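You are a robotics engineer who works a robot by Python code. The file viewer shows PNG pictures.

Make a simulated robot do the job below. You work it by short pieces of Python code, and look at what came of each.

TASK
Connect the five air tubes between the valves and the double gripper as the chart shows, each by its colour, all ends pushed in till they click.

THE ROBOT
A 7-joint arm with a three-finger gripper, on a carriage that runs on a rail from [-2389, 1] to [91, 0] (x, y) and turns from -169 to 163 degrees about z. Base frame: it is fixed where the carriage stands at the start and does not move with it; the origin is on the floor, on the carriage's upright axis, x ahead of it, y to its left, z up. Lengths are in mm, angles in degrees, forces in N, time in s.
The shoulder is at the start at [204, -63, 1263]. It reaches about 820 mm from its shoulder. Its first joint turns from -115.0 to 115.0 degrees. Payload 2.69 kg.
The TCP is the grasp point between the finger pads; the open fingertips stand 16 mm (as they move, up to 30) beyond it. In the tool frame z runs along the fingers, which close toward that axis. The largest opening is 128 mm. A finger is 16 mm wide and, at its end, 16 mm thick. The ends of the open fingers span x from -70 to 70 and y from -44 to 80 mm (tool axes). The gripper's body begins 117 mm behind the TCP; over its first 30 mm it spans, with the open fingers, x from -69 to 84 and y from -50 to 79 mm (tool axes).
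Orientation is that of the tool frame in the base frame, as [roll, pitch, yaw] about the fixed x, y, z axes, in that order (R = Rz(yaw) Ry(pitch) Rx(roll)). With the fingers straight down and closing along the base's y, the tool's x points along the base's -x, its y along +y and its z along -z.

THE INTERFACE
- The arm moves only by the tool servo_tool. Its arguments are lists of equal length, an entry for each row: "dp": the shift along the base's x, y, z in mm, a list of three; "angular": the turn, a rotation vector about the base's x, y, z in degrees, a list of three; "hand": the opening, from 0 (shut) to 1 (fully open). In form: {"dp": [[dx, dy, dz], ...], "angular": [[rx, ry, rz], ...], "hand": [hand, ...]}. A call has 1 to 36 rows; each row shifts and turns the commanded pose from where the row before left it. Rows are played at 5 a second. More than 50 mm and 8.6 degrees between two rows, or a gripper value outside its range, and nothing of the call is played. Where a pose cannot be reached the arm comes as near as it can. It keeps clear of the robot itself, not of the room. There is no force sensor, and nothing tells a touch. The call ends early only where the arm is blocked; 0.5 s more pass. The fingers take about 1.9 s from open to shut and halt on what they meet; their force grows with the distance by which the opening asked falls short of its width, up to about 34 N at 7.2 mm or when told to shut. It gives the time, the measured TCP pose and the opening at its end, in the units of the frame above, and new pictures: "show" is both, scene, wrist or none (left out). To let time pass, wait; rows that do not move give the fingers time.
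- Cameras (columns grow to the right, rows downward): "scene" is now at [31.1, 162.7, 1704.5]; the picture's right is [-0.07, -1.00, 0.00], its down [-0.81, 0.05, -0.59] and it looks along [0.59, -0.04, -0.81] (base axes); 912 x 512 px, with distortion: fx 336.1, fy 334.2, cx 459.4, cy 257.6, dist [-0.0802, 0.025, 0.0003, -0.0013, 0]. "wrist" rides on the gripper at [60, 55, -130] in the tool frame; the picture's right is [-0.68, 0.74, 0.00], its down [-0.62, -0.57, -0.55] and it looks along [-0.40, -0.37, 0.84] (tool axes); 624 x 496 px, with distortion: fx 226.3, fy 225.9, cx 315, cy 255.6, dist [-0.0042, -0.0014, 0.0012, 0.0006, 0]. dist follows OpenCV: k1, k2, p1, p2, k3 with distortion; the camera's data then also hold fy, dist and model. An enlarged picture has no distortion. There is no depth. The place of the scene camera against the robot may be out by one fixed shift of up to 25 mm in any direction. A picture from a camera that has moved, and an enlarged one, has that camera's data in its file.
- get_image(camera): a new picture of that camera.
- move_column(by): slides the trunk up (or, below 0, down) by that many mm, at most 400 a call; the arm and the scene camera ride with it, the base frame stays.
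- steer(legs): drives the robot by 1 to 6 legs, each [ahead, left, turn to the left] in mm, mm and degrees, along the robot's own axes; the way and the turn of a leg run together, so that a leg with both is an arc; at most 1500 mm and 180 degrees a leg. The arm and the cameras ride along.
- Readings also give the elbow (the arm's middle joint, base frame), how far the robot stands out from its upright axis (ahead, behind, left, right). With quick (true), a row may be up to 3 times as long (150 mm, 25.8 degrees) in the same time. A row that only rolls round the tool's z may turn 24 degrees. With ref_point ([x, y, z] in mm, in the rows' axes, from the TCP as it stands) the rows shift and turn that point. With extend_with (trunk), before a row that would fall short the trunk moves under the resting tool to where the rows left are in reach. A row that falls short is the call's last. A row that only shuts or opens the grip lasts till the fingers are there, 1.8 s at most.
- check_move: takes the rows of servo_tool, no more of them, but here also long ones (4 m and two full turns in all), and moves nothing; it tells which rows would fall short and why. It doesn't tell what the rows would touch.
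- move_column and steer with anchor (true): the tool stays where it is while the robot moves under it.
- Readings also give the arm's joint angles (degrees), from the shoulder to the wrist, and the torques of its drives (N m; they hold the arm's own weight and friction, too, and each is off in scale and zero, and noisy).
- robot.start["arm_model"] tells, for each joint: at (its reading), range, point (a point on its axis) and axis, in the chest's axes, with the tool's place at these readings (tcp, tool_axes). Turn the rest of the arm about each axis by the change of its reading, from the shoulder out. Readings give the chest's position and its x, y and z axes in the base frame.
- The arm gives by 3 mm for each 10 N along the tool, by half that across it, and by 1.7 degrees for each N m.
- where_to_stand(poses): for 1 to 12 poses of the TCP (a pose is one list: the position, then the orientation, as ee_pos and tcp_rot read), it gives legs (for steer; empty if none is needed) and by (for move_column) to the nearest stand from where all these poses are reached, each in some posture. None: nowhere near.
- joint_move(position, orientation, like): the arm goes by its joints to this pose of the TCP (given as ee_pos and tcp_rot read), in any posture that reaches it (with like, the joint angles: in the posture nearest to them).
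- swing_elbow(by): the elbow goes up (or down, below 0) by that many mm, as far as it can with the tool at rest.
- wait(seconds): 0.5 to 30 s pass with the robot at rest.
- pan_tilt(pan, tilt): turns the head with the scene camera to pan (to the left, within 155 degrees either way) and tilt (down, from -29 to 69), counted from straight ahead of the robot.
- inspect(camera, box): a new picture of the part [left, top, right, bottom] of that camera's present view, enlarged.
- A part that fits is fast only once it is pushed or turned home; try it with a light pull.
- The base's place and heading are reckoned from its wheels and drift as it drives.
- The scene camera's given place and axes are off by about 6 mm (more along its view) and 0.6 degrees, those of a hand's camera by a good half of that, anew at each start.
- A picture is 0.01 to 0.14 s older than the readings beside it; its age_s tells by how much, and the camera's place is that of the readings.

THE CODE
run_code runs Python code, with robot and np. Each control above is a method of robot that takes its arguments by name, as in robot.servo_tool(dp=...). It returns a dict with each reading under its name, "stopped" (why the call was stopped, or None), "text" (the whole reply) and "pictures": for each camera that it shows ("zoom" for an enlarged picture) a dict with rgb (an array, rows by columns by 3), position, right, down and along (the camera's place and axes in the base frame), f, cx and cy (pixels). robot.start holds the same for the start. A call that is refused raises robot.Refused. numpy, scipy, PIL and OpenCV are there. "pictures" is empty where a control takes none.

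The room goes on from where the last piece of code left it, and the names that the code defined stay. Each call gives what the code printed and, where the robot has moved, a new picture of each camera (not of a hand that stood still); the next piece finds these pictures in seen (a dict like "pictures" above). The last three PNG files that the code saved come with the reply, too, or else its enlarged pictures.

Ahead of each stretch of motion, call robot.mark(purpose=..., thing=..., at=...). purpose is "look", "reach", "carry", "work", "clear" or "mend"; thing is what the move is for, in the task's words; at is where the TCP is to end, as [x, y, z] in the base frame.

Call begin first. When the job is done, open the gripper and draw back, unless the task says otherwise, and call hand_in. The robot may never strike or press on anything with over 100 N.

Request:
begin()

```text
The code runs in /workdir/runs/start0.
time_s: 0.0
ee_pos: [323.9, -279.4, 1172.6]
tcp_rot: [179.9, -0.1, -180.0]
gripper_width: 128.0
joint angles: [23.8, 37.4, 1.5, 126.8, -16.2, 60.4, -77.5]
joint torques: [-0.09, 0.18, -6.54, -4.92, -0.05, 0.08, 0.01]
elbow: [225.9, -100.4, 1569.0]
trunk travel left (down, up): [-900.0, 90.0]
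robot x, y, heading: [0.9, 1.4, 0.0]
stands out: [403.0, 2599.0, 222.0, 333.0]
chest position: [-0.5, -0.3, 1282.3]
chest axes: [[1.0, 0.0, 0.0], [0.0, 1.0, 0.0], [0.0, 0.0, 1.0]]
head pan, tilt: [-3.8, 54.0]
at 0 s; pictures: scene, wrist
```

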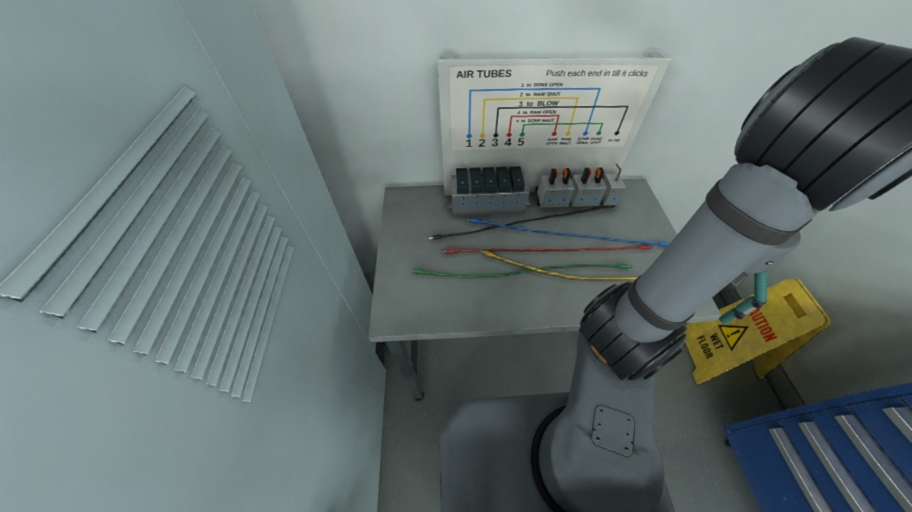

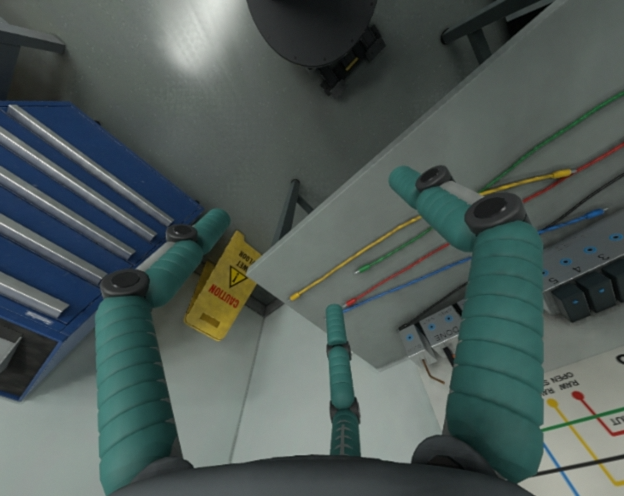

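```python
print(robot.start.keys())
for k,v in robot.start.items():
    if k!='pictures': print(k, v)
for c,p in robot.start['pictures'].items():
    print(c, {k:(v if k!='rgb' else v.shape) for k,v in p.items()})
z1=robot.inspect(camera='scene', box=[430,50,680,190])
z2=robot.inspect(camera='scene', box=[440,150,640,230])
z3=robot.inspect(camera='scene', box=[400,190,690,300])
print({k:(v if k!='rgb' else v.shape) for k,v in z1['pictures']['zoom'].items()})
```

```text
dict_keys(['stopped', 'text', 'time_s', 'ee_pos', 'tcp_rot', 'gripper_width', 'joint angles', 'joint torques', 'elbow', 'trunk travel left (down, up)', 'robot x, y, heading', 'stands out', 'chest position', 'chest axes', 'head pan, tilt', 'pictures', 'arm_model'])
stopped None
text time_s: 0.0
ee_pos: [323.9, -279.4, 1172.6]
tcp_rot: [179.9, -0.1, -180.0]
gripper_width: 128.0
joint angles: [23.8, 37.4, 1.5, 126.8, -16.2, 60.4, -77.5]
joint torques: [-0.09, 0.18, -6.54, -4.92, -0.05, 0.08, 0.01]
elbow: [225.9, -100.4, 1569.0]
trunk travel left (down, up): [-900.0, 90.0]
robot x, y, heading: [0.9, 1.4, 0.0]
stands out: [403.0, 2599.0, 222.0, 333.0]
chest position: [-0.5, -0.3, 1282.3]
chest axes: [[1.0, 0.0, 0.0], [0.0, 1.0, 0.0], [0.0, 0.0, 1.0]]
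head pan, tilt: [-3.8, 54.0]
time_s 0.0
ee_pos [323.9, -279.4, 1172.6]
tcp_rot [179.9, -0.1, -180.0]
gripper_width 128.0
joint angles [23.8, 37.4, 1.5, 126.8, -16.2, 60.4, -77.5]
joint torques [-0.09, 0.18, -6.54, -4.92, -0.05, 0.08, 0.01]
elbow [225.9, -100.4, 1569.0]
trunk travel left (down, up) [-900.0, 90.0]
robot x, y, heading [0.9, 1.4, 0.0]
stands out [403.0, 2599.0, 222.0, 333.0]
chest position [-0.5, -0.3, 1282.3]
chest axes [[1.0, 0.0, 0.0], [0.0, 1.0, 0.0], [0.0, 0.0, 1.0]]
head pan, tilt [-3.8, 54.0]
arm_model {'at': [23.83, 37.42, 1.55, 126.8, -16.24, 60.41, -77.48], 'range': [[-112.0, 112.0], [-135.0, 135.0], [-18.0, 155.0], [2.0, 147.0], [-164.0, 164.0], [-164.0, 164.0], [-172.0, 172.0]], 'point': [[60.0, 0.0, -100.0], [203.6, -63.4, -20.0], [203.6, -63.4, 0.0], [224.2, -101.0, 286.2], [262.9, -171.4, 267.4], [322.6, -280.4, 169.1], [322.6, -280.3, 99.1]], 'axis': [[0.0, 0.0, -1.0], [0.0, 0.0, -1.0], [0.8767, 0.481, 0.0], [0.8767, 0.481, 0.0], [0.3772, -0.6875, -0.6205], [0.8453, 0.1878, -0.5002], [-0.0001, 0.0, -1.0]], 'slides': [False, False, False, False, False, False, False], 'tcp': [322.6, -280.3, -110.9], 'tool_axes': [[-1.0, 0.0001, 0.0001], [0.0001, 1.0, 0.0], [-0.0001, 0.0, -1.0]]}
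scene {'position': array([  31.1,  162.7, 1704.5]), 'right': array([-0.0664, -0.9978,  0.    ]), 'down': array([-0.8067,  0.0537, -0.5885]), 'along': array([ 0.5872, -0.0391, -0.8085]), 'f': 336.1, 'cx': 459.4, 'cy': 257.6, 'fy': 334.2, 'dist': array([-0.0802,  0.025 ,  0.0003, -0.0013,  0.    ]), 'model': 'radial', 'age_s': 0.026, 'rgb': (512, 912, 3)}
wrist {'position': array([ 260.4, -226.6, 1300.4]), 'right': array([ 0.6756,  0.7372, -0.0008]), 'down': array([ 0.6173, -0.565 ,  0.5475]), 'along': array([ 0.4031, -0.3705, -0.8368]), 'f': 226.3, 'cx': 315.0, 'cy': 255.6, 'fy': 225.9, 'dist': array([-0.0042, -0.0014,  0.0012,  0.0006,  0.    ]), 'model': 'radial', 'age_s': 0.054, 'rgb': (496, 624, 3)}
{'position': array([  31.1,  162.7, 1704.5]), 'right': array([-0.0664, -0.9978,  0.    ]), 'down': array([-0.8067,  0.0537, -0.5885]), 'along': array([ 0.5872, -0.0391, -0.8085]), 'f': 1130.8, 'cx': 113.3, 'cy': 743.4, 'age_s': 0.026, 'rgb': (514, 912, 3)}
at 0 s; pictures: 002_zoom.png, 003_zoom.png, 004_zoom.png
```

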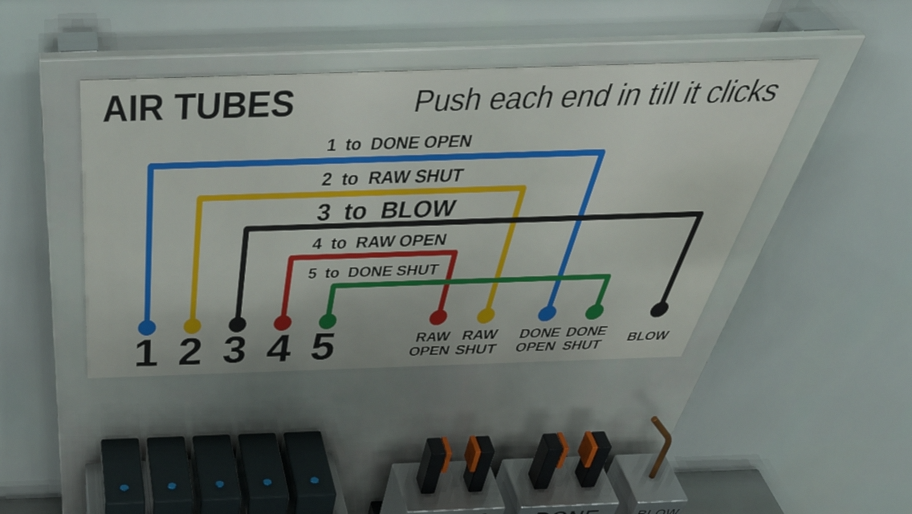

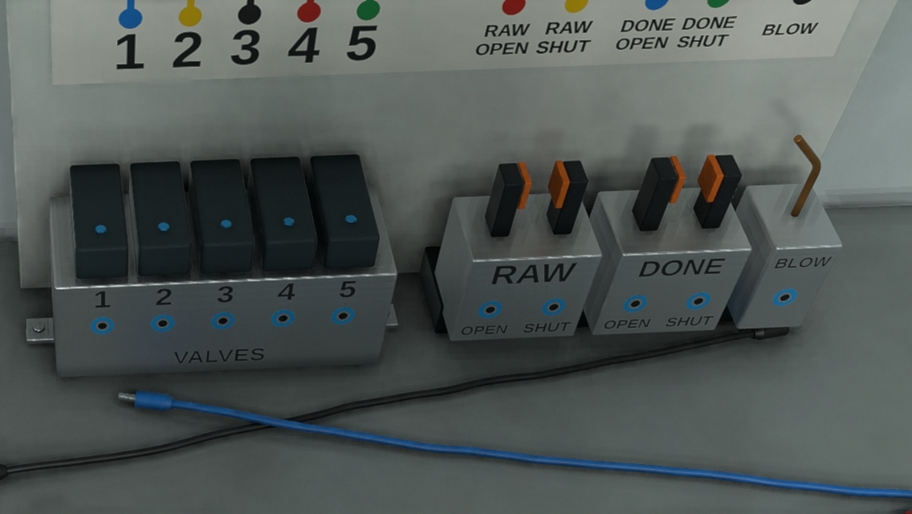

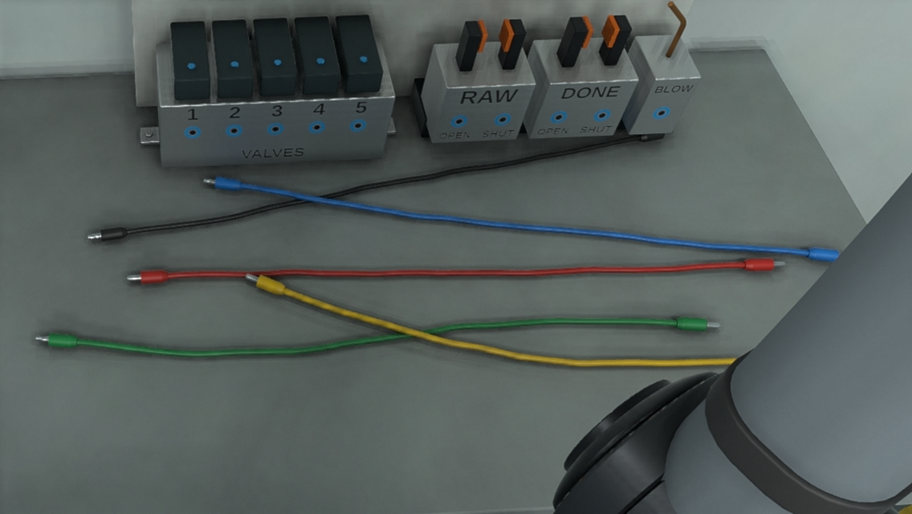

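```python
from PIL import Image
import cv2
def save(p,name):
    Image.fromarray(np.asarray(p['rgb']).astype(np.uint8)).save(name)
Z={}
def zoom(cam,box,name=None):
    p=robot.inspect(camera=cam,box=box)['pictures']['zoom']
    if name: Z[name]=p
    return p
zoom('scene',[445,165,540,220],'sv');zoom('scene',[535,160,635,216],'sg');zoom('scene',[405,210,525,285],'sl')
```

```text
at 0 s; pictures: 005_zoom.png, 006_zoom.png, 007_zoom.png
```

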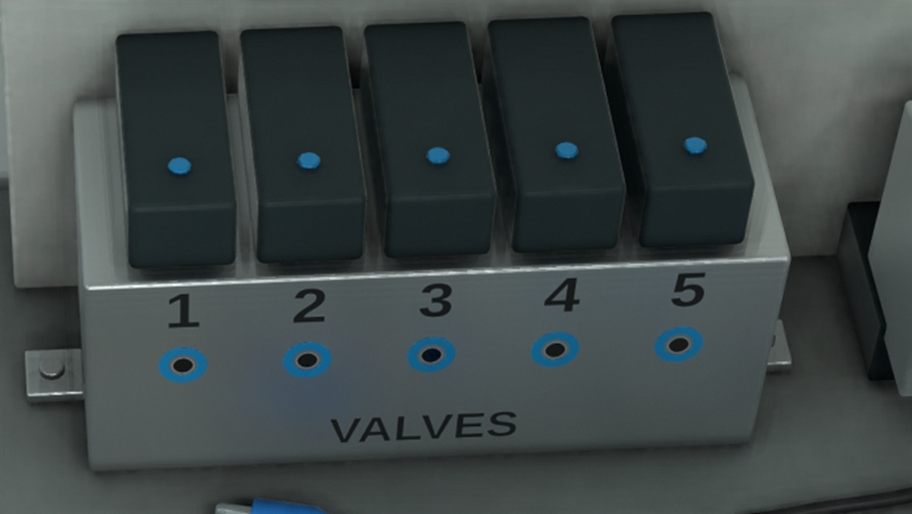

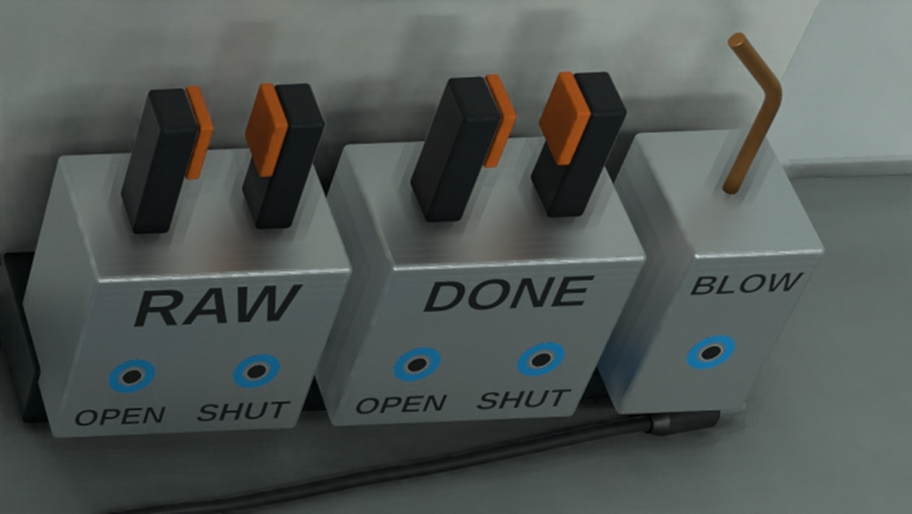

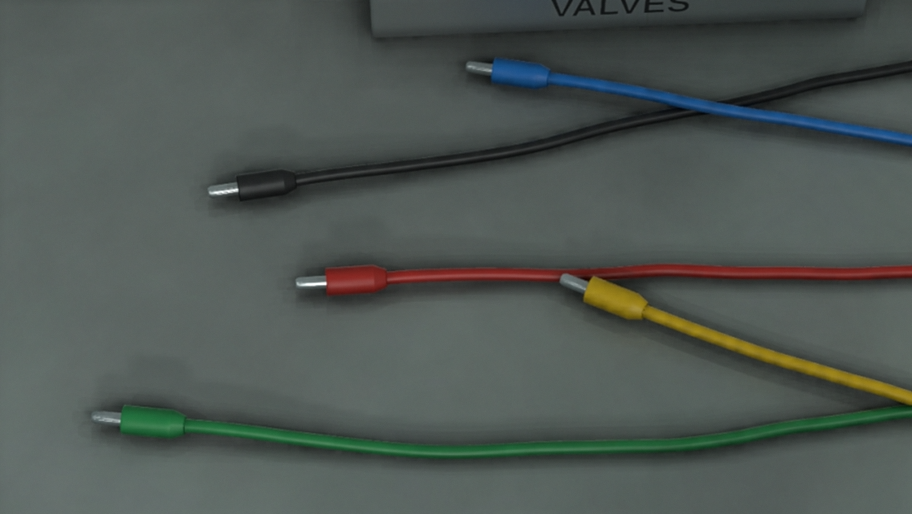

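```python
zoom('wrist',[280,250,460,390],'w1');zoom('wrist',[520,150,624,330],'w2');zoom('scene',[590,200,690,290],'sr')
```

```text
at 0 s; pictures: 008_zoom.png, 009_zoom.png, 010_zoom.png
```

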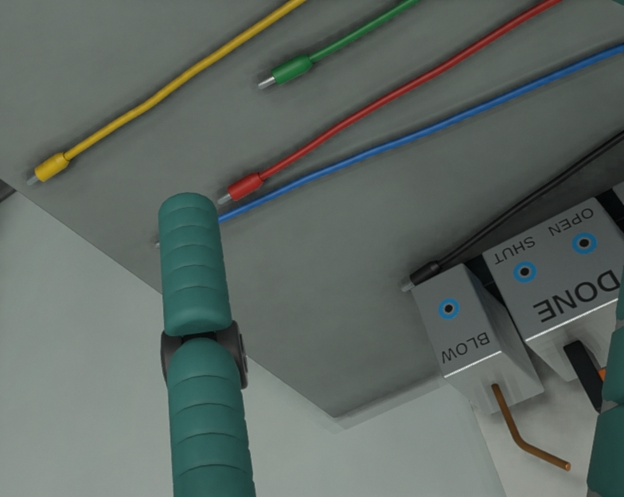

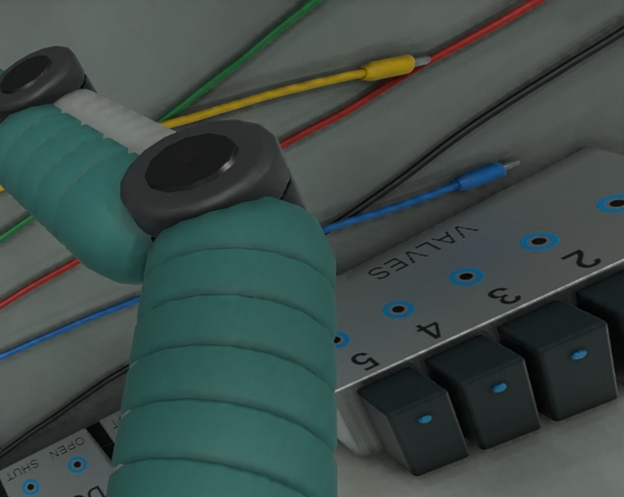

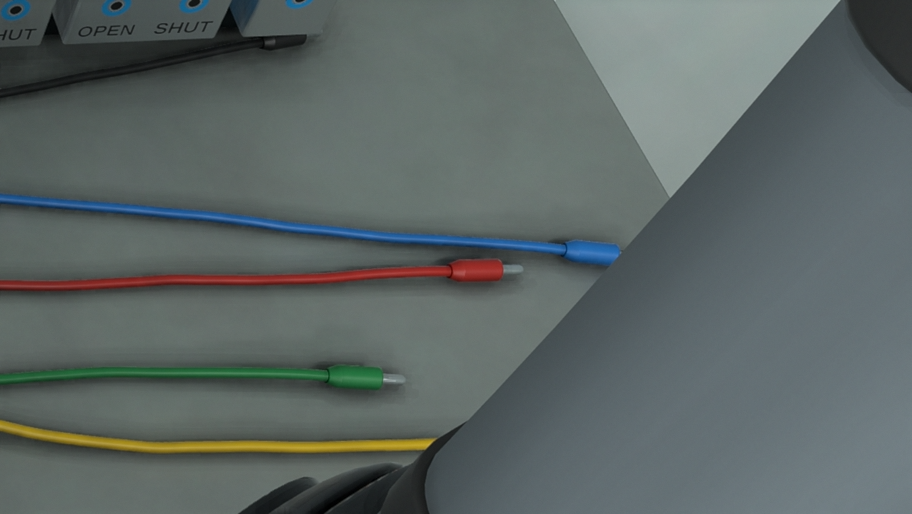

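```python
from scipy.spatial.transform import Rotation as Rot
from scipy.optimize import least_squares
np.set_printoptions(precision=2,suppress=True,linewidth=160)
def camR(p): return np.array([p['right'],p['down'],p['along']],float)
def ray(p,u,v):
    fy=p.get('fy',p['f'])
    if 'dist' in p and p['dist'] is not None:
        K=np.array([[p['f'],0,p['cx']],[0,fy,p['cy']],[0,0,1]])
        x,y=cv2.undistortPoints(np.array([[[u,v]]],float),K,np.array(p['dist'],float))[0,0]
    else: x,y=(u-p['cx'])/p['f'],(v-p['cy'])/fy
    d=camR(p).T@np.array([x,y,1.]); return np.array(p['position'],float),d/np.linalg.norm(d)
def proj(p,X):
    X=np.atleast_2d(np.array(X,float)); c=(X-p['position'])@camR(p).T
    fy=p.get('fy',p['f'])
    if 'dist' in p and p['dist'] is not None:
        K=np.array([[p['f'],0,p['cx']],[0,fy,p['cy']],[0,0,1]])
        return cv2.projectPoints(c,np.zeros(3),np.zeros(3),K,np.array(p['dist'],float))[0].reshape(-1,2).squeeze()
    return np.stack([p['f']*c[:,0]/c[:,2]+p['cx'],fy*c[:,1]/c[:,2]+p['cy']],1).squeeze()
def tri(rays):
    A=np.zeros((3,3));b=np.zeros(3)
    for o,d in rays:
        M=np.eye(3)-np.outer(d,d);A+=M;b+=M@o
    X=np.linalg.solve(A,b)
    return X,[float(np.linalg.norm(np.cross(X-o,d))) for o,d in rays]
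def onz(p,u,v,z):
    o,d=ray(p,u,v);return o+d*(z-o[2])/d[2]
for n,a,b in [('v1',('sv',183,365),('w2',619,203)),('v2',('sv',307,359),('w2',539,241)),('v3',('sv',431,354),('w2',466,276)),('v4',('sv',555,349),('w2',398,309)),
  ('do',('sg',417,364),('w1',584,243)),('ds',('sg',541,359),('w1',525,271)),('bl',('sg',711,352),('w1',448,308)),
  ('bluetipL',('sl',467,67),('w2',519,163)),('yeltipL',('sl',561,278),('w2',430,59)),('grtipR',('sr',405,379),('w1',259,86)),('redtipR',('sr',523,269),('w1',219,202)),('nozzle',('sg',737,40),('w1',568,466)),
  ('led3',('sv',438,155),('w2',578,355)),('led5',('sv',695,145),('w2',425,419))]:
    print(n,*tri([ray(Z[a[0]],*a[1:]),ray(Z[b[0]],*b[1:])]))
```

```text
v1 [804.5  101.02 925.52] [6.45257032510337, 6.452570325103468]
v2 [803.7   57.21 925.99] [6.763627743157495, 6.7636277431573495]
v3 [801.65  13.53 927.41] [6.934998216253643, 6.934998216253598]
v4 [799.54 -30.07 929.04] [7.005080102069127, 7.005080102069283]
do [ 781.37 -279.5   943.55] [8.772746058051387, 8.772746058051458]
ds [ 776.38 -322.07  947.4 ] [9.55265667685886, 9.552656676858703]
bl [ 771.89 -381.23  950.91] [10.36634468372725, 10.366344683727327]
bluetipL [778.09  89.75 879.77] [5.001827384715415, 5.001827384715388]
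yeltipL [648.12  56.65 880.34] [3.395163630762561, 3.3951636307623487]
grtipR [ 517.98 -354.96  944.39] [1.7599385133666325, 1.7599385133664571]
redtipR [ 564.15 -423.43  963.02] [5.9684338835952, 5.968433883595431]
nozzle [ 822.41 -366.3  1049.55] [12.672359371546875, 12.672359371546888]
led3 [829.46  13.5  993.49] [7.72629566739659, 7.726295667396756]
led5 [824.93 -73.38 996.34] [8.253844723237465, 8.253844723237552]
at 0 s; pictures: none, as the robot has not moved
```

```python
zoom('wrist',[370,140,560,300],'f1');zoom('wrist',[80,180,250,320],'f2');zoom('scene',[690,230,810,340],'f3')
```

```text
at 0 s; pictures: 011_zoom.png, 012_zoom.png, 013_zoom.png
```

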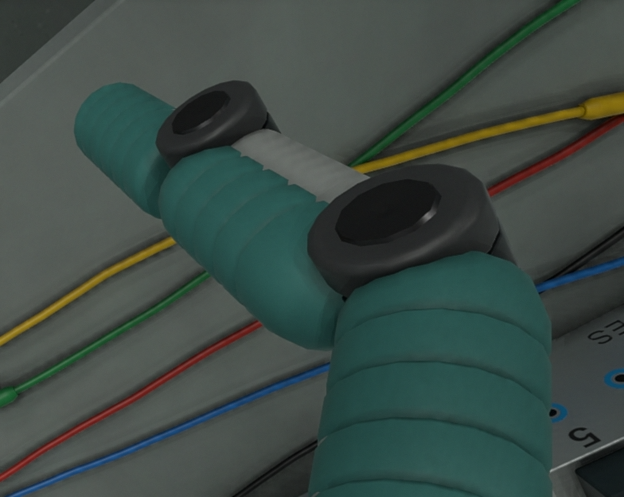

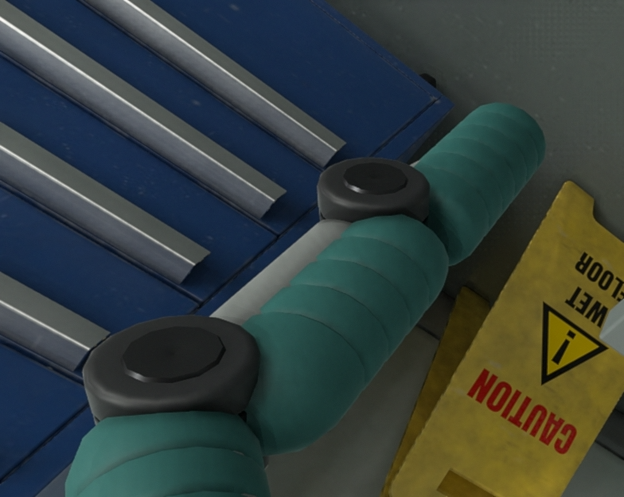

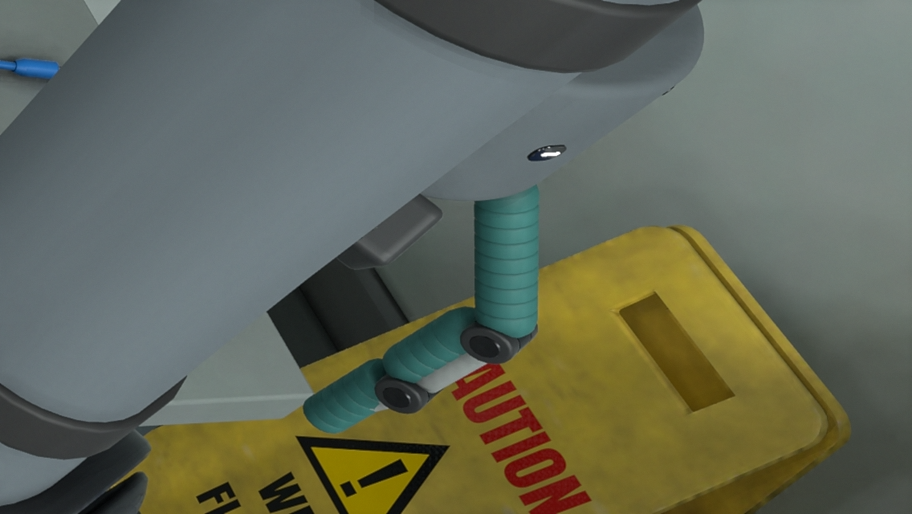

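```python
def blue_ring_center(p,u,v,r=34):
    im=np.asarray(p['rgb']).astype(float)
    H,W=im.shape[:2]
    u0,u1,v0,v1=max(0,int(u-r)),min(W,int(u+r)),max(0,int(v-r)),min(H,int(v+r))
    s=im[v0:v1,u0:u1]
    m=((s[...,2]-s[...,0])>0.5*np.percentile(s[...,2]-s[...,0],97)).astype(np.uint8)
    cs,_=cv2.findContours(m,cv2.RETR_EXTERNAL,cv2.CHAIN_APPROX_NONE)
    c=max(cs,key=cv2.contourArea)
    (cx,cy),(a,b),ang=cv2.fitEllipse(c)
    return cx+u0,cy+v0,a,b,ang
obs=[]
for n,z,u,v in [('v1','sv',183,365),('v2','sv',307,359),('v3','sv',431,354),('v4','sv',555,349),('v5','sv',679,344),('ro','sg',131,376),('rs','sg',256,371),('do','sg',417,364),('ds','sg',541,359),('bl','sg',711,352),
  ('v2','w2',539,241),('v3','w2',466,276),('v4','w2',398,309),('do','w1',584,243),('ds','w1',525,271),('bl','w1',448,308)]:
    r=blue_ring_center(Z[z],u,v,30 if z[0]=='s' else 24); print(n,z,np.array(r)); obs.append((n,z,r[0],r[1]))
obs+=[('bL','sl',467,67),('bL','w2',519,163),('gR','sr',405,379),('gR','w1',259,86),('rR','sr',523,269),('rR','w1',219,202),('noz','sg',737,40),('noz','w1',568,466),
('l3','sv',438,155),('l3','w2',578,355),('l4','sv',567,150),('l4','w2',500,388),('l5','sv',695,145),('l5','w2',425,419),('yL','sl',561,278),('yL','w2',430,59),('kR','sg',743,410),('kR','w1',403,289)]
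names=sorted(set(o[0] for o in obs))
def adj(p,dt,dr):
    q=dict(p);R=Rot.from_rotvec(np.radians(dr)).as_matrix()
    q['position']=np.array(p['position'])+dt
    for k in('right','down','along'): q[k]=R@np.array(p[k])
    return q
def res(x):
    st,sr,wt,wr=x[0:3],x[3:6],x[6:9],x[9:12];P=dict(zip(names,x[12:].reshape(-1,3)))
    r=[st/15,sr/0.6,wt/3.5,wr/0.35]
    for n,z,u,v in obs:
        q=adj(Z[z],st,sr) if z[0]=='s' else adj(Z[z],wt,wr)
        r.append((proj(q,P[n])-[u,v])/1.0)
    r.append([(P[a][2]-P[b][2])/0.2 for a,b in [('v1','v2'),('v2','v3'),('v3','v4'),('v4','v5'),('ro','rs'),('rs','do'),('do','ds'),('ds','bl'),('l3','l4'),('l4','l5')]])
    r.append([(P[a][2]-P['bL'][2])/1.0 for a in ['gR','rR','kR']])
    return np.concatenate(r)
x0=np.concatenate([np.zeros(12),np.tile([750,-100,920.],len(names))])
s=least_squares(res,x0);print(s.cost,s.x[:12])
P0=dict(zip(names,s.x[12:].reshape(-1,3)))
C=np.linalg.inv(s.jac.T@s.jac);sd=np.sqrt(np.diag(C))[12:].reshape(-1,3)
for i,n in enumerate(names):print(n,P0[n],sd[i])
SC=(s.x[0:3],s.x[3:6])
```

```text
v1 sv [182.4  364.58  33.92  47.65  84.39]
v2 sv [306.73 359.49  34.34  48.12  81.3 ]
v3 sv [430.9  354.18  33.7   48.35  79.63]
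v4 sv [554.67 349.06  33.52  48.2   77.25]
v5 sv [678.24 343.97  32.98  48.63  74.85]
ro sg [131.37 375.85  30.42  47.19  71.17]
rs sg [255.93 370.62  29.96  47.87  69.3 ]
do sg [416.62 363.92  29.39  48.56  68.28]
ds sg [540.56 358.77  28.93  49.3   67.27]
bl sg [710.61 351.7   28.19  50.17  66.01]
v2 w2 [539.1  240.92  17.33  38.67  84.58]
v3 w2 [466.1  276.26  17.18  35.06  85.75]
v4 w2 [398.33 309.07  16.93  32.17  85.95]
do w1 [584.02 242.84  20.31  24.43  81.48]
ds w1 [524.56 271.59  20.26  22.82  70.78]
bl w1 [448.32 308.23  19.12  21.04  42.64]
4.176068750135837 [ 4.7  11.95 -9.56  0.31  0.04  0.71 -0.26 -0.65  0.52 -0.05  0.04 -0.2 ]
bL [812.82 111.98 844.36] [15.38  9.4  13.54]
bl [ 842.56 -400.91  890.35] [16.24  7.52 12.4 ]
do [ 842.75 -284.89  890.36] [16.13  5.61 12.39]
ds [ 842.69 -333.74  890.36] [16.17  6.3  12.39]
gR [ 587.15 -392.25  844.23] [ 9.88  7.14 13.55]
kR [ 855.01 -435.84  844.48] [16.86  8.54 13.6 ]
l3 [866.73  31.54 964.7 ] [16.5   7.74 10.6 ]
l4 [866.55 -13.98 964.73] [16.49  6.88 10.6 ]
l5 [866.46 -59.77 964.7 ] [16.49  6.13 10.6 ]
noz [ 877.05 -375.52 1012.95] [16.84  6.84  9.43]
rR [ 659.71 -488.79  844.44] [11.86  9.46 13.6 ]
ro [ 842.9  -173.02  890.36] [16.07  5.07 12.4 ]
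rs [ 842.86 -221.83  890.36] [16.1   5.12 12.4 ]
v1 [841.01 123.37 892.54] [15.97  9.66 12.32]
v2 [840.79  77.78 892.54] [15.95  8.67 12.32]
v3 [840.84  31.97 892.53] [15.94  7.73 12.31]
v4 [840.8  -13.75 892.51] [15.94  6.87 12.31]
v5 [840.8  -59.43 892.51] [15.96  6.15 12.31]
yL [676.37  77.11 845.  ] [11.87  8.42 13.21]
at 0 s; pictures: none, as the robot has not moved
```

```python
def topmap(p,z,xr=(430,950),yr=(-620,330),s=1.2,grid=50):
    xs=np.arange(xr[1],xr[0],-1/s);ys=np.arange(yr[1],yr[0],-1/s)
    X,Y=np.meshgrid(xs,ys,indexing='ij')
    uv=proj(p,np.stack([X.ravel(),Y.ravel(),np.full(X.size,z)],1)).reshape(*X.shape,2).astype(np.float32)
    im=cv2.remap(np.asarray(p['rgb']).astype(np.uint8),uv[...,0],uv[...,1],cv2.INTER_LINEAR)
    im=np.ascontiguousarray(im)
    for x in range(int(np.ceil(xr[0]/grid))*grid,int(xr[1]),grid):
        r=int((xr[1]-x)*s);cv2.line(im,(0,r),(12,r),(255,255,255),1);cv2.putText(im,str(x),(14,r+4),0,0.4,(255,255,255),1)
        for y in range(int(np.ceil(yr[0]/grid))*grid,int(yr[1]),grid):
            cv2.circle(im,(int((yr[1]-y)*s),r),1,(255,255,255),-1)
    for y in range(int(np.ceil(yr[0]/grid))*grid,int(yr[1]),grid):
        c=int((yr[1]-y)*s);cv2.putText(im,str(y),(c-14,12),0,0.4,(255,255,255),1)
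    return im
pz=zoom('scene',[360,160,730,350],'sall')
Image.fromarray(topmap(adj(pz,*SC),844)).save('map.png')
for n,z,u,v in [('kL','sl',209,191),('kLs','sl',239,187),('kLb','sl',296,179),('rL','sl',296,284),('rLs','sl',327,282),('rLb','sl',386,278),('gL','sl',92,417),('gLs','sl',122,419),('gLb','sl',185,425),('bL','sl',467,67),('bLs','sl',493,70),('bLb','sl',550,77),('yL','sl',561,278),('yLs','sl',588,289),('yLb','sl',645,311)]:
    print(n,onz(adj(Z[z],*SC),u,v,845))
print('yR',onz(Z['w1'],30,182,845),'bR',onz(Z['w1'],156,246,845))
```

```text
kL [738.76 241.72 845.  ]
kLs [740.41 227.25 845.  ]
kLb [743.81 199.64 845.  ]
rL [680.1  201.09 845.  ]
rLs [680.43 186.58 845.  ]
rLb [681.17 158.9  845.  ]
gL [610.62 294.22 845.  ]
gLs [608.77 280.75 845.  ]
gLb [603.91 252.51 845.  ]
bL [811.84 112.11 845.  ]
bLs [809.04  99.21 845.  ]
bLb [802.65  71.06 845.  ]
yL [676.41  77.08 845.  ]
yLs [669.26  65.09 845.  ]
yLb [655.03  39.99 845.  ]
yR [ 541.12 -583.34  845.  ] bR [ 665.6  -558.33  845.  ]
at 0 s; pictures: map.png
```

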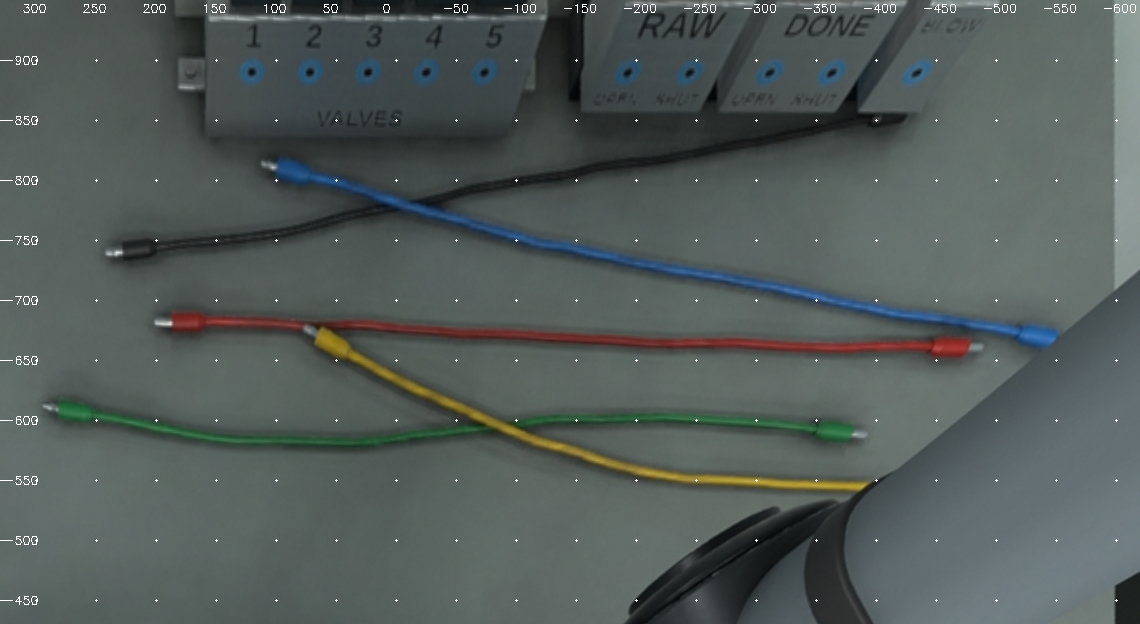

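```python
AM=robot.start['arm_model']
q0=np.array(AM['at']);PT=np.array(AM['point']);AX=np.array(AM['axis']);AX/=np.linalg.norm(AX,axis=1)[:,None];RG=np.array(AM['range'])
def fk(q,chest):
    R=np.eye(3);t=np.zeros(3);pts=[]
    for i in range(7):
        pts.append(R@PT[i]+t+chest)
        Ri=Rot.from_rotvec(AX[i]*np.radians(q[i]-q0[i])).as_matrix()
        t=R@(PT[i]-Ri@PT[i])+t;R=R@Ri
    return R@np.array(AM['tcp'])+t+chest,R@np.array(AM['tool_axes']).T,np.array(pts)
def ik(p,R,chest,qi,w=0.02):
    def f(q):
        a,b,_=fk(q,chest)
        return np.concatenate([a-p,200*Rot.from_matrix(b@R.T).as_rotvec(),w*(q-qi)])
    s=least_squares(f,np.clip(qi,RG[:,0]+1,RG[:,1]-1),bounds=(RG[:,0],RG[:,1]))
    return s.x,np.linalg.norm(s.fun[:6])
def Rg(yaw,e,roll=0):
    # plug direction yaw (deg), hand raised by e, thumb on top; roll about the plug axis
    a=np.array([np.cos(np.radians(yaw)),np.sin(np.radians(yaw)),0]);u=np.array([0,0,1.])
    u=Rot.from_rotvec(a*np.radians(roll)).apply(u)
    c,s_=np.cos(np.radians(e)),np.sin(np.radians(e))
    z=c*a-s_*u;y=s_*a+c*u
    return np.stack([np.cross(y,z),y,z],1)
def rpy(R): return Rot.from_matrix(R).as_euler('xyz',degrees=True)
def Rof(r): return Rot.from_euler('xyz',r,degrees=True).as_matrix()
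PIN=np.array([0,-10.5,20.])
keys={'bL':([805,82,845],77),'v1':([824,123,892],0),'yL':([662,52,845],62),'kL':([742,212,845],97),'rL':([681,172,845],92),'gL':([606,265,845],81),'v5':([824,-59,892],0),
 'bR':([668,-530,845],-97),'yR':([541,-555,845],-92),'gR':([590,-362,845],-95),'ro':([825,-173,890],0),'bl':([825,-401,890],0)}
poses=[]
for n,(p,yaw) in keys.items():
    R=Rg(yaw,24);poses.append(list(np.array(p)-R@PIN)+list(rpy(R)))
print(robot.where_to_stand(poses=poses)['text'])
qs=np.array(robot.start['joint angles'])
for dx,dz in [(0,-100),(0,-200),(90,-100),(90,-200),(50,-150)]:
    ch=np.array([dx,0,1282.3+dz]);print(dx,dz)
    q=qs.copy()
    for n,(p,yaw) in keys.items():
        R=Rg(yaw,24);q,err=ik(np.array(p)-R@PIN,R,ch,q);pts=fk(q,ch)[2]
        print('  ',n,q.round(0),round(err,1),pts[3].round(0),pts[4].round(0),pts[5].round(0))
```

```text
legs: [[88.2, 0.0, 0.0]]
by: -300.0
0 -100
   bL [ 14.   0. 104.  16.  45.  84. -52.] 37.0 [ 475. -105. 1080.] [ 554. -125. 1074.] [ 688. -159.  996.]
   v1 [-92.  96. 102.  12.  92.   4.  -5.] 0.0 [ 328.  138. 1087.] [ 410.  133. 1089.] [ 554.  123. 1024.]
   yL [-49.  88. 102.  25.  33. 101. -70.] 0.0 [ 375.  -55. 1090.] [ 438. -106. 1072.] [ 535. -186.  977.]
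   kL [  4.   0. 103.  16.  37.  93. -59.] 41.7 [ 487.  -32. 1082.] [ 569.  -38. 1077.] [ 708.  -48. 1000.]
   rL [ 10.  -2. 102.  25.  34. 100. -69.] 0.0 [ 486.  -67. 1089.] [ 566.  -79. 1072.] [690. -98. 977.]
   gL [  -8.   12.   79.   95.   70.   77. -105.] 0.0 [ 503.    3. 1204.] [ 546.   -0. 1134.] [564.  -2. 977.]
   v5 [ -13.   29.   70.  101.  145.   67. -105.] 0.0 [ 485.  -40. 1248.] [ 530.  -52. 1180.] [ 554.  -59. 1024.]
   bR [ 23.   0. 104.  16. 122. -68.  43.] 30.1 [ 451. -169. 1076.] [ 527. -202. 1070.] [ 653. -256.  990.]
   yR [ 46. -22.  85.  71.  99. -69.  82.] 0.0 [ 433. -232. 1174.] [ 490. -258. 1121.] [ 550. -285.  977.]
   gR [ 27. -25.  84.  72. 125. -82.  88.] 0.0 [ 488.  -87. 1176.] [ 550.  -90. 1122.] [613. -93. 977.]
   ro [ 43. -33.  73.  90.   4. -58. 109.] 0.0 [ 455. -156. 1234.] [ 510. -165. 1173.] [ 555. -173. 1022.]
   bl [ 46.  -9.  88.  45. -58. -42. 149.] 0.1 [ 400. -285. 1157.] [ 463. -332. 1131.] [ 555. -401. 1022.]
0 -200
   bL [ 15.   0.  94.  16.  39.  94. -47.] 20.9 [ 487. -111. 1028.] [ 566. -132. 1036.] [ 711. -170.  982.]
   v1 [-98. 102.  96.   2.   7.  19.  73.] 0.1 [ 319.  138. 1020.] [ 398.  133. 1045.] [ 554.  123. 1024.]
   yL [-60.  99. 100.   5.  26. 115. -56.] 0.0 [ 353.  -38. 1000.] [ 416.  -89. 1015.] [ 535. -186.  977.]
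   kL [  4.   0.  94.  16.  32. 104. -55.] 26.1 [ 500.  -35. 1029.] [ 582.  -42. 1038.] [731. -54. 985.]
   rL [  4.   6.  77.  56.  34.  99. -74.] 0.0 [ 500.  -63. 1111.] [ 577.  -77. 1085.] [690. -98. 977.]
   gL [-15.  21.  60. 107.  64.  78. -97.] 0.0 [ 476.    9. 1195.] [ 528.    3. 1131.] [564.  -2. 977.]
   v5 [-20.  38.  53. 107. 143.  54. -96.] 0.0 [ 444.  -23. 1229.] [ 501.  -42. 1172.] [ 554.  -59. 1024.]
   bR [ 22.   0.  94.  16. 130. -77.  35.] 12.5 [ 467. -169. 1026.] [ 543. -201. 1033.] [ 680. -258.  979.]
   yR [ 54. -32.  68.  82. 105. -70.  75.] 0.0 [ 412. -230. 1159.] [ 475. -255. 1113.] [ 550. -285.  977.]
   gR [ 35. -35.  67.  83. 131. -85.  83.] 0.0 [ 467.  -92. 1161.] [ 535.  -93. 1114.] [613. -93. 977.]
   ro [ 49. -41.  56.  97.   0. -46. 108.] 0.1 [ 419. -154. 1213.] [ 484. -163. 1163.] [ 555. -173. 1022.]
   bl [ 50. -14.  71.  59. -62. -39. 153.] 0.1 [ 391. -284. 1145.] [ 456. -330. 1123.] [ 555. -401. 1022.]
90 -100
   bL [ 11.   9.  94.  44.  42.  91. -74.] 0.1 [ 573. -122. 1127.] [ 645. -146. 1095.] [ 744. -181.  977.]
   v1 [ -31.   22.   68.  122.  162.   91. -115.] 0.0 [ 560.  124. 1259.] [ 581.  127. 1180.] [ 554.  123. 1024.]
   yL [  15.   17.   77.  114.   69.   78. -125.] 0.0 [ 546. -193. 1212.] [ 562. -203. 1132.] [ 535. -186.  977.]
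   kL [  4.   1.  96.  40.  35.  97. -76.] 0.1 [ 588.  -38. 1119.] [ 665.  -45. 1090.] [775. -56. 977.]
   rL [  3.  10.  82.  80.  44.  85. -97.] 0.0 [ 589.  -74. 1188.] [ 643.  -87. 1127.] [690. -98. 977.]
   gL [ -14.   22.   77.  117.   74.   79. -128.] 0.0 [ 587.   -5. 1211.] [ 603.   -7. 1130.] [564.  -1. 977.]
   v5 [ -15.   36.   68.  123.  133.   90. -121.] 0.0 [ 562.  -62. 1259.] [ 581.  -70. 1179.] [ 554.  -59. 1024.]
   bR [   1.   54.   84.   93.  164.   82. -101.] 123.5 [ 474. -239. 1178.] [ 497. -272. 1105.] [ 503. -279.  947.]
   yR [   8.   54.   81.  105.  164.   92. -109.] 65.3 [ 441. -277. 1191.] [ 454. -301. 1113.] [ 445. -284.  956.]
   gR [ -13.   57.   83.  124.  164.  116. -108.] 95.1 [ 511. -164. 1182.] [ 510. -162. 1100.] [ 458. -112.  959.]
   ro [  -4.   41.   68.  113.  121.   79. -113.] 0.0 [ 531. -155. 1255.] [ 558. -175. 1180.] [ 555. -173. 1022.]
   bl [ 26.  26.  77.  76.  98.  60. -79.] 0.0 [ 470. -293. 1213.] [ 511. -345. 1163.] [ 555. -401. 1022.]
90 -200
   bL [  7.  13.  74.  64.  41.  92. -75.] 0.0 [ 574. -118. 1127.] [ 645. -145. 1095.] [ 744. -181.  977.]
   v1 [ -41.   37.   47.  129.  164.   73. -111.] 0.1 [ 502.  119. 1253.] [ 542.  122. 1181.] [ 554.  123. 1024.]
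   yL [   8.   27.   57.  126.   62.   78. -115.] 0.0 [ 516. -173. 1211.] [ 542. -191. 1135.] [ 535. -186.  977.]
   kL [  1.   6.  75.  62.  34.  97. -78.] 0.0 [ 592.  -35. 1123.] [ 668.  -44. 1093.] [775. -56. 977.]
   rL [  0.  14.  64.  93.  40.  88. -93.] 0.0 [ 572.  -67. 1178.] [ 631.  -82. 1123.] [690. -98. 977.]
   gL [ -18.   28.   56.  130.   69.   78. -119.] 0.0 [ 554.    0. 1212.] [ 581.   -5. 1134.] [564.  -1. 977.]
   v5 [ -19.   42.   46.  131.  135.   75. -110.] 0.0 [ 512.  -41. 1255.] [ 548.  -56. 1182.] [ 554.  -59. 1024.]
   bR [  -1.   56.   68.  106.  164.   81. -102.] 125.9 [ 467. -228. 1157.] [ 492. -263. 1087.] [ 502. -278.  929.]
   yR [   7.   56.   64.  119.  164.   89. -109.] 69.0 [ 430. -262. 1179.] [ 445. -290. 1102.] [ 441. -283.  944.]
   gR [ -13.   56.   66.  139.  164.  118. -110.] 98.2 [ 505. -155. 1166.] [ 505. -155. 1083.] [ 455. -108.  940.]
   ro [  -1.   36.   48.  124.  123.   70. -104.] 0.0 [ 501. -135. 1248.] [ 538. -161. 1179.] [ 555. -173. 1022.]
   bl [ 27.  24.  60.  87.  95.  57. -71.] 0.0 [ 456. -279. 1197.] [ 501. -333. 1154.] [ 555. -401. 1022.]
50 -150
   bL [ 15.   1.  99.  19.  37.  98. -57.] 0.8 [ 529. -119. 1054.] [ 608. -141. 1051.] [ 743. -180.  977.]
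   v1 [ -43.   41.   59.  113.  164.   69. -109.] 0.1 [ 489.  120. 1250.] [ 533.  122. 1181.] [ 554.  123. 1023.]
   yL [   3.   30.   68.  110.   62.   78. -110.] 0.0 [ 500. -163. 1208.] [ 531. -183. 1135.] [ 535. -186.  977.]
   kL [  5.   0. 100.  16.  29. 107. -62.] 4.9 [ 543.  -36. 1049.] [ 625.  -43. 1048.] [767. -55. 979.]
   rL [ -3.  18.  78.  72.  37.  92. -87.] 0.0 [ 546.  -61. 1159.] [ 612.  -78. 1113.] [690. -98. 977.]
   gL [ -23.   35.   68.  112.   65.   78. -112.] 0.0 [ 528.    6. 1209.] [ 563.   -1. 1135.] [564.  -1. 977.]
   v5 [ -25.   47.   59.  114.  137.   70. -106.] 0.0 [ 497.  -35. 1251.] [ 537.  -52. 1181.] [ 554.  -59. 1024.]
   bR [ -2.  56.  77.  92. 164.  74. -97.] 137.2 [ 437. -227. 1163.] [ 466. -266. 1096.] [ 483. -290.  941.]
   yR [   6.   54.   73.  108.  164.   88. -107.] 80.0 [ 408. -263. 1180.] [ 425. -292. 1105.] [ 423. -288.  946.]
   gR [ -14.   55.   75.  127.  164.  114. -108.] 110.6 [ 476. -154. 1174.] [ 480. -157. 1091.] [ 435. -117.  944.]
   ro [  -3.   35.   60.  110.  126.   68. -103.] 0.0 [ 492. -134. 1245.] [ 532. -159. 1178.] [ 555. -173. 1022.]
   bl [ 27.  20.  72.  72.  97.  54. -67.] 0.0 [ 443. -279. 1189.] [ 492. -332. 1150.] [ 555. -401. 1022.]
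at 0 s; pictures: scene, wrist
```

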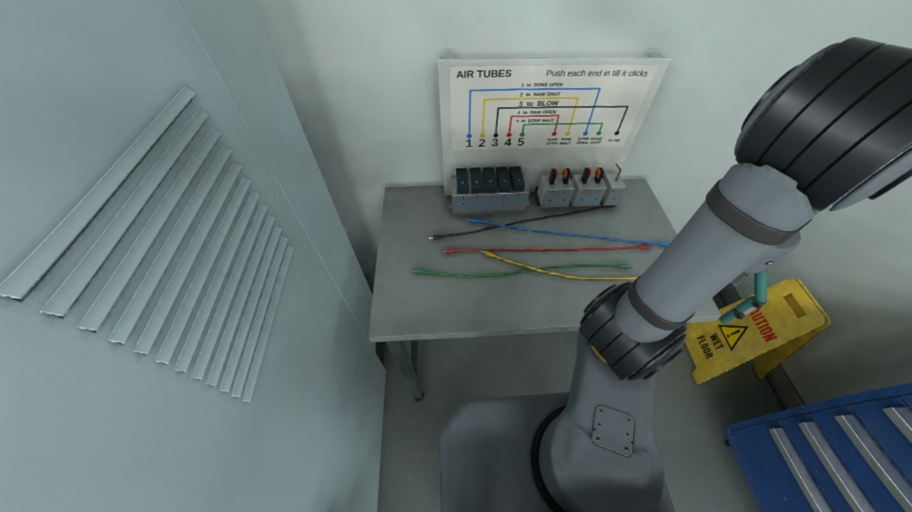

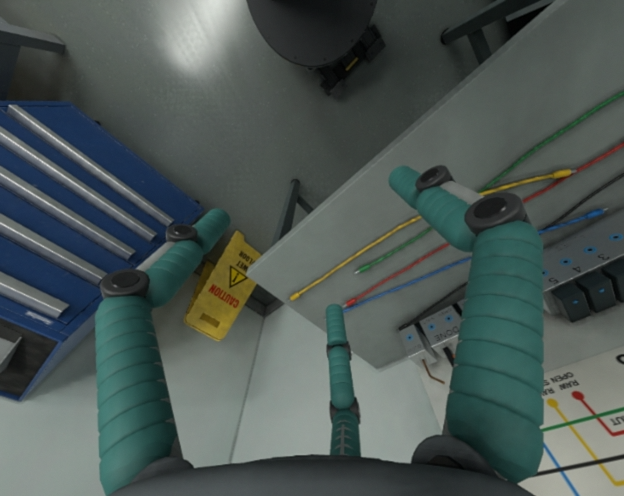

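```python
ps=adj(robot.start['pictures']['scene'],*SC)
print('table corners',[onz(ps,u,v,838).round(0) for u,v in [(369,337),(580,326),(385,186),(645,178),(718,315)]])
print('board top', [ (lambda o,d:o+d*(925-o[0])/d[0])(*ray(ps,u,v)).round(0) for u,v in [(437,60),(671,59)]])
def ik2(p,R,chest,qi,qpref):
    def f(q):
        a,b,_=fk(q,chest)
        return np.concatenate([a-p,200*Rot.from_matrix(b@R.T).as_rotvec(),0.02*(q-qi),0.03*(q[:2]-qpref)])
    s=least_squares(f,np.clip(qi,RG[:,0]+1,RG[:,1]-1),bounds=(RG[:,0],RG[:,1]))
    return s.x,np.linalg.norm(s.fun[:6])
for dx,dz in [(88,-200),(88,-280)]:
    ch=np.array([dx,0,1282.3+dz]);print(dx,dz)
    qv=np.array([0,0,50,110,0,-50,108.])
    for n,(p,yaw) in keys.items():
        R=Rg(yaw,24);q=qv.copy()
        for f in np.linspace(0,1,6):
            Ri=Rg(yaw*f,24);pp=np.array([824,-100,892])*(1-f)+np.array(p)*f
            q,err=ik2(pp-Ri@PIN,Ri,ch,q,np.zeros(2))
        pts=fk(q,ch)[2]
        print('  ',n,q.round(0),round(err,1),pts[3].round(0),pts[4].round(0),pts[5].round(0))
```

```text
table corners [array([404., 405., 838.]), array([ 403., -176.,  838.]), array([1009.,  407.,  838.]), array([1004., -604.,  838.]), array([ 407., -594.,  838.])]
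board top [array([ 925.,  184., 1324.]), array([ 925., -432., 1321.])]
88 -200
   bL [ 13.   6.  74.  65. -83. -90. 160.] 0.0 [ 572. -124. 1128.] [ 644. -148. 1095.] [ 744. -181.  977.]
   v1 [-13.  -7.  46. 133.  41. -77. 112.] 0.0 [ 519.  111. 1257.] [ 553.  123. 1182.] [ 554.  123. 1024.]
   yL [ 20.  10.  56. 128. -67. -78. 107.] 0.0 [ 522. -179. 1212.] [ 547. -193. 1135.] [ 535. -186.  977.]
   kL [  4.   1.  75.  62. -86. -97. 162.] 0.0 [ 590.  -39. 1122.] [ 666.  -46. 1092.] [775. -56. 977.]
   rL [  8.   3.  64.  94. -86. -86. 138.] 0.0 [ 571.  -74. 1179.] [ 631.  -86. 1123.] [690. -98. 977.]
   gL [  1.  -1.  56. 132. -54. -80. 104.] 0.0 [ 563.   -1. 1212.] [ 587.   -1. 1133.] [564.  -1. 977.]
   v5 [  6.   4.  46. 137.  14. -81. 113.] 0.0 [ 531.  -55. 1258.] [ 562.  -60. 1182.] [ 554.  -59. 1024.]
   bR [ 17.  11.  72.  69. 109. -69.  66.] 0.0 [ 548. -181. 1137.] [ 614. -216. 1101.] [ 701. -262.  977.]
   yR [ 24.  16.  59. 111.  75. -70. 100.] 0.0 [ 492. -236. 1200.] [ 529. -267. 1133.] [ 550. -285.  977.]
   gR [  7.   7.  58. 117. 106. -77. 106.] 0.0 [ 558.  -80. 1206.] [ 599.  -90. 1134.] [614. -93. 977.]
   ro [ 16.  10.  47. 129.  -7. -73. 113.] 0.0 [ 508. -150. 1252.] [ 545. -168. 1180.] [ 555. -173. 1022.]
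   bl [ 31.  18.  59.  88. -53. -57. 138.] 0.0 [ 454. -283. 1199.] [ 500. -336. 1155.] [ 555. -401. 1022.]
88 -280
   bL [ 13.   6.  62.  70. -84. -93. 167.] 0.0 [ 557. -119. 1107.] [ 632. -144. 1083.] [ 744. -181.  977.]
   v1 [-13.  -6.  29. 135.  39. -59.  99.] 0.0 [ 460.   90. 1237.] [ 512.  108. 1176.] [ 554.  123. 1024.]
   yL [ 19.  10.  39. 133. -72. -78. 121.] 0.0 [ 478. -154. 1203.] [ 517. -176. 1134.] [ 535. -186.  977.]
   kL [   4.    1.   63.   67.  -85. -100.  169.] 0.0 [ 575.  -37. 1101.] [ 655.  -45. 1079.] [775. -56. 977.]
   rL [  8.   3.  50.  99. -87. -91. 148.] 0.0 [ 543.  -69. 1158.] [ 610.  -82. 1112.] [690. -98. 977.]
   gL [  0.  -0.  38. 137. -61. -77. 117.] 0.0 [ 510.   -1. 1206.] [ 551.   -1. 1135.] [564.  -1. 977.]
   v5 [  6.   4.  27. 139.   5. -61. 109.] 0.0 [ 465.  -44. 1241.] [ 516.  -52. 1177.] [ 554.  -59. 1024.]
   bR [ 17.  11.  60.  74. 113. -69.  58.] 0.0 [ 533. -172. 1115.] [ 601. -209. 1088.] [ 701. -262.  977.]
   yR [ 24.  17.  44. 115.  78. -64.  88.] 0.0 [ 463. -211. 1183.] [ 508. -249. 1125.] [ 550. -285.  977.]
   gR [  6.   7.  42. 121. 110. -76.  94.] 0.0 [ 517.  -70. 1191.] [ 570.  -83. 1129.] [613. -93. 977.]
   ro [ 17.  10.  31. 130. -17. -58. 116.] 0.0 [ 458. -124. 1231.] [ 509. -150. 1171.] [ 555. -173. 1022.]
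   bl [ 31.  18.  48.  90. -63. -53. 150.] 0.0 [ 436. -261. 1169.] [ 485. -319. 1138.] [ 555. -401. 1022.]
at 0 s; pictures: none, as the robot has not moved
```

```python
robot.mark(purpose='reach',thing='blue air tube',at=[668,-515,860])
r1=robot.steer(legs=[[88,0,0]]);print(r1['text'])
zoom('scene',[430,170,680,290],'s1')
r2=robot.move_column(by=-180);print(r2['text'])
```

```text
time_s: 1.7
ee_pos: [407.9, -280.4, 1172.1]
tcp_rot: [179.9, -0.1, -179.9]
gripper_width: 128.0
joint angles: [23.8, 37.4, 1.6, 126.8, -16.3, 60.4, -77.5]
joint torques: [0.01, 0.12, -6.74, -4.84, 0.06, 0.02, -0.06]
elbow: [309.2, -99.9, 1569.6]
trunk travel left (down, up): [-900.0, 90.0]
robot x, y, heading: [84.1, -1.0, 0.2]
stands out: [402.0, 2685.0, 222.0, 333.0]
chest position: [85.1, 0.1, 1283.0]
chest axes: [[1.0, 0.0019, 0.0005], [-0.0019, 1.0, 0.0], [-0.0005, 0.0, 1.0]]
head pan, tilt: [-3.8, 54.0]
time_s: 4.5
ee_pos: [408.3, -278.8, 992.5]
tcp_rot: [179.9, -0.1, -179.9]
gripper_width: 128.0
joint angles: [23.8, 37.4, 1.5, 126.8, -16.3, 60.4, -77.5]
joint torques: [-0.44, 0.37, -6.37, -4.57, 0.07, -0.01, 0.02]
elbow: [308.8, -101.2, 1389.4]
trunk travel left (down, up): [-720.0, 270.0]
robot x, y, heading: [84.3, -1.0, 0.2]
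stands out: [403.0, 2685.0, 222.0, 333.0]
chest position: [85.2, 0.5, 1102.8]
chest axes: [[1.0, 0.0019, 0.0], [-0.0019, 1.0, 0.0001], [0.0, -0.0001, 1.0]]
head pan, tilt: [-3.8, 54.0]
at 4 s; pictures: scene, wrist, 018_zoom.png
```

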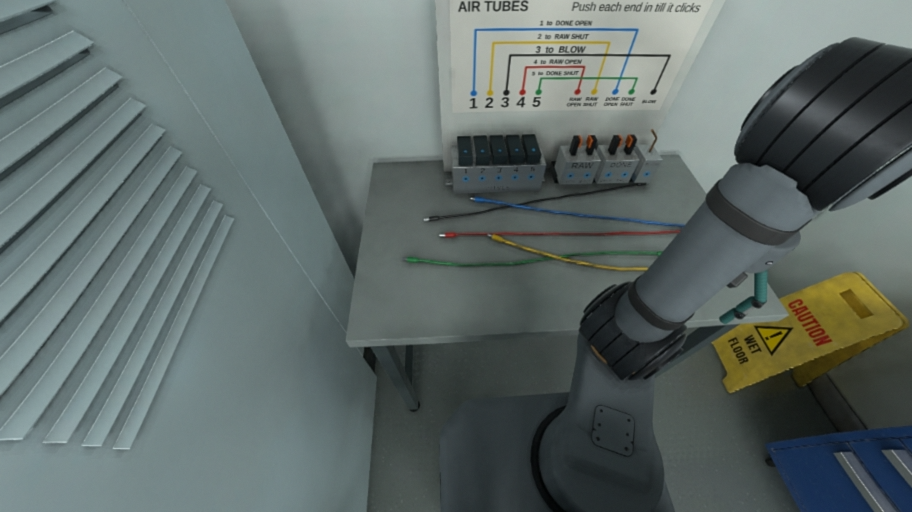

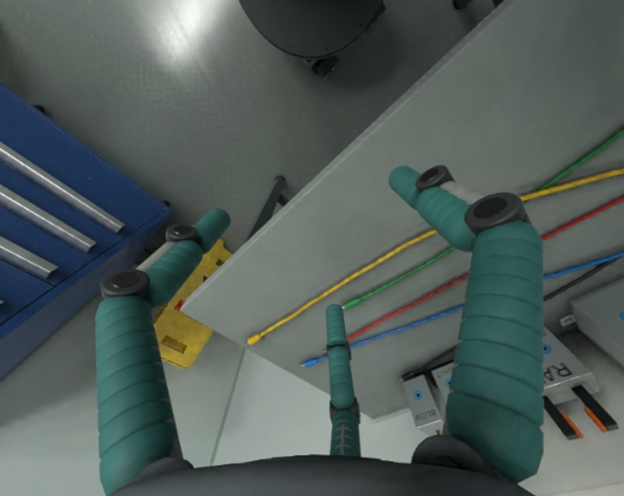

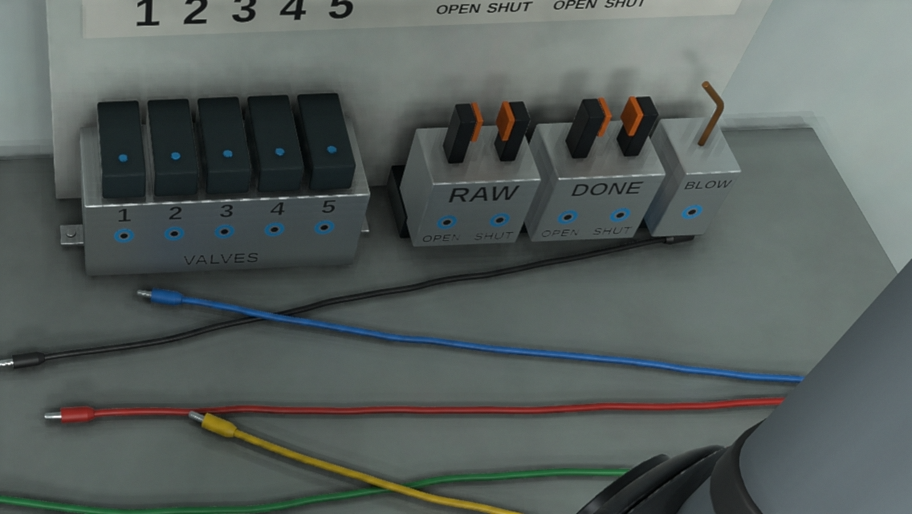

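```python
zoom('scene',[440,140,560,207],'sv2');zoom('scene',[548,125,668,192],'sg2');zoom('scene',[395,185,535,275],'sl2')
```

```text
at 4 s; pictures: 021_zoom.png, 022_zoom.png, 023_zoom.png
```

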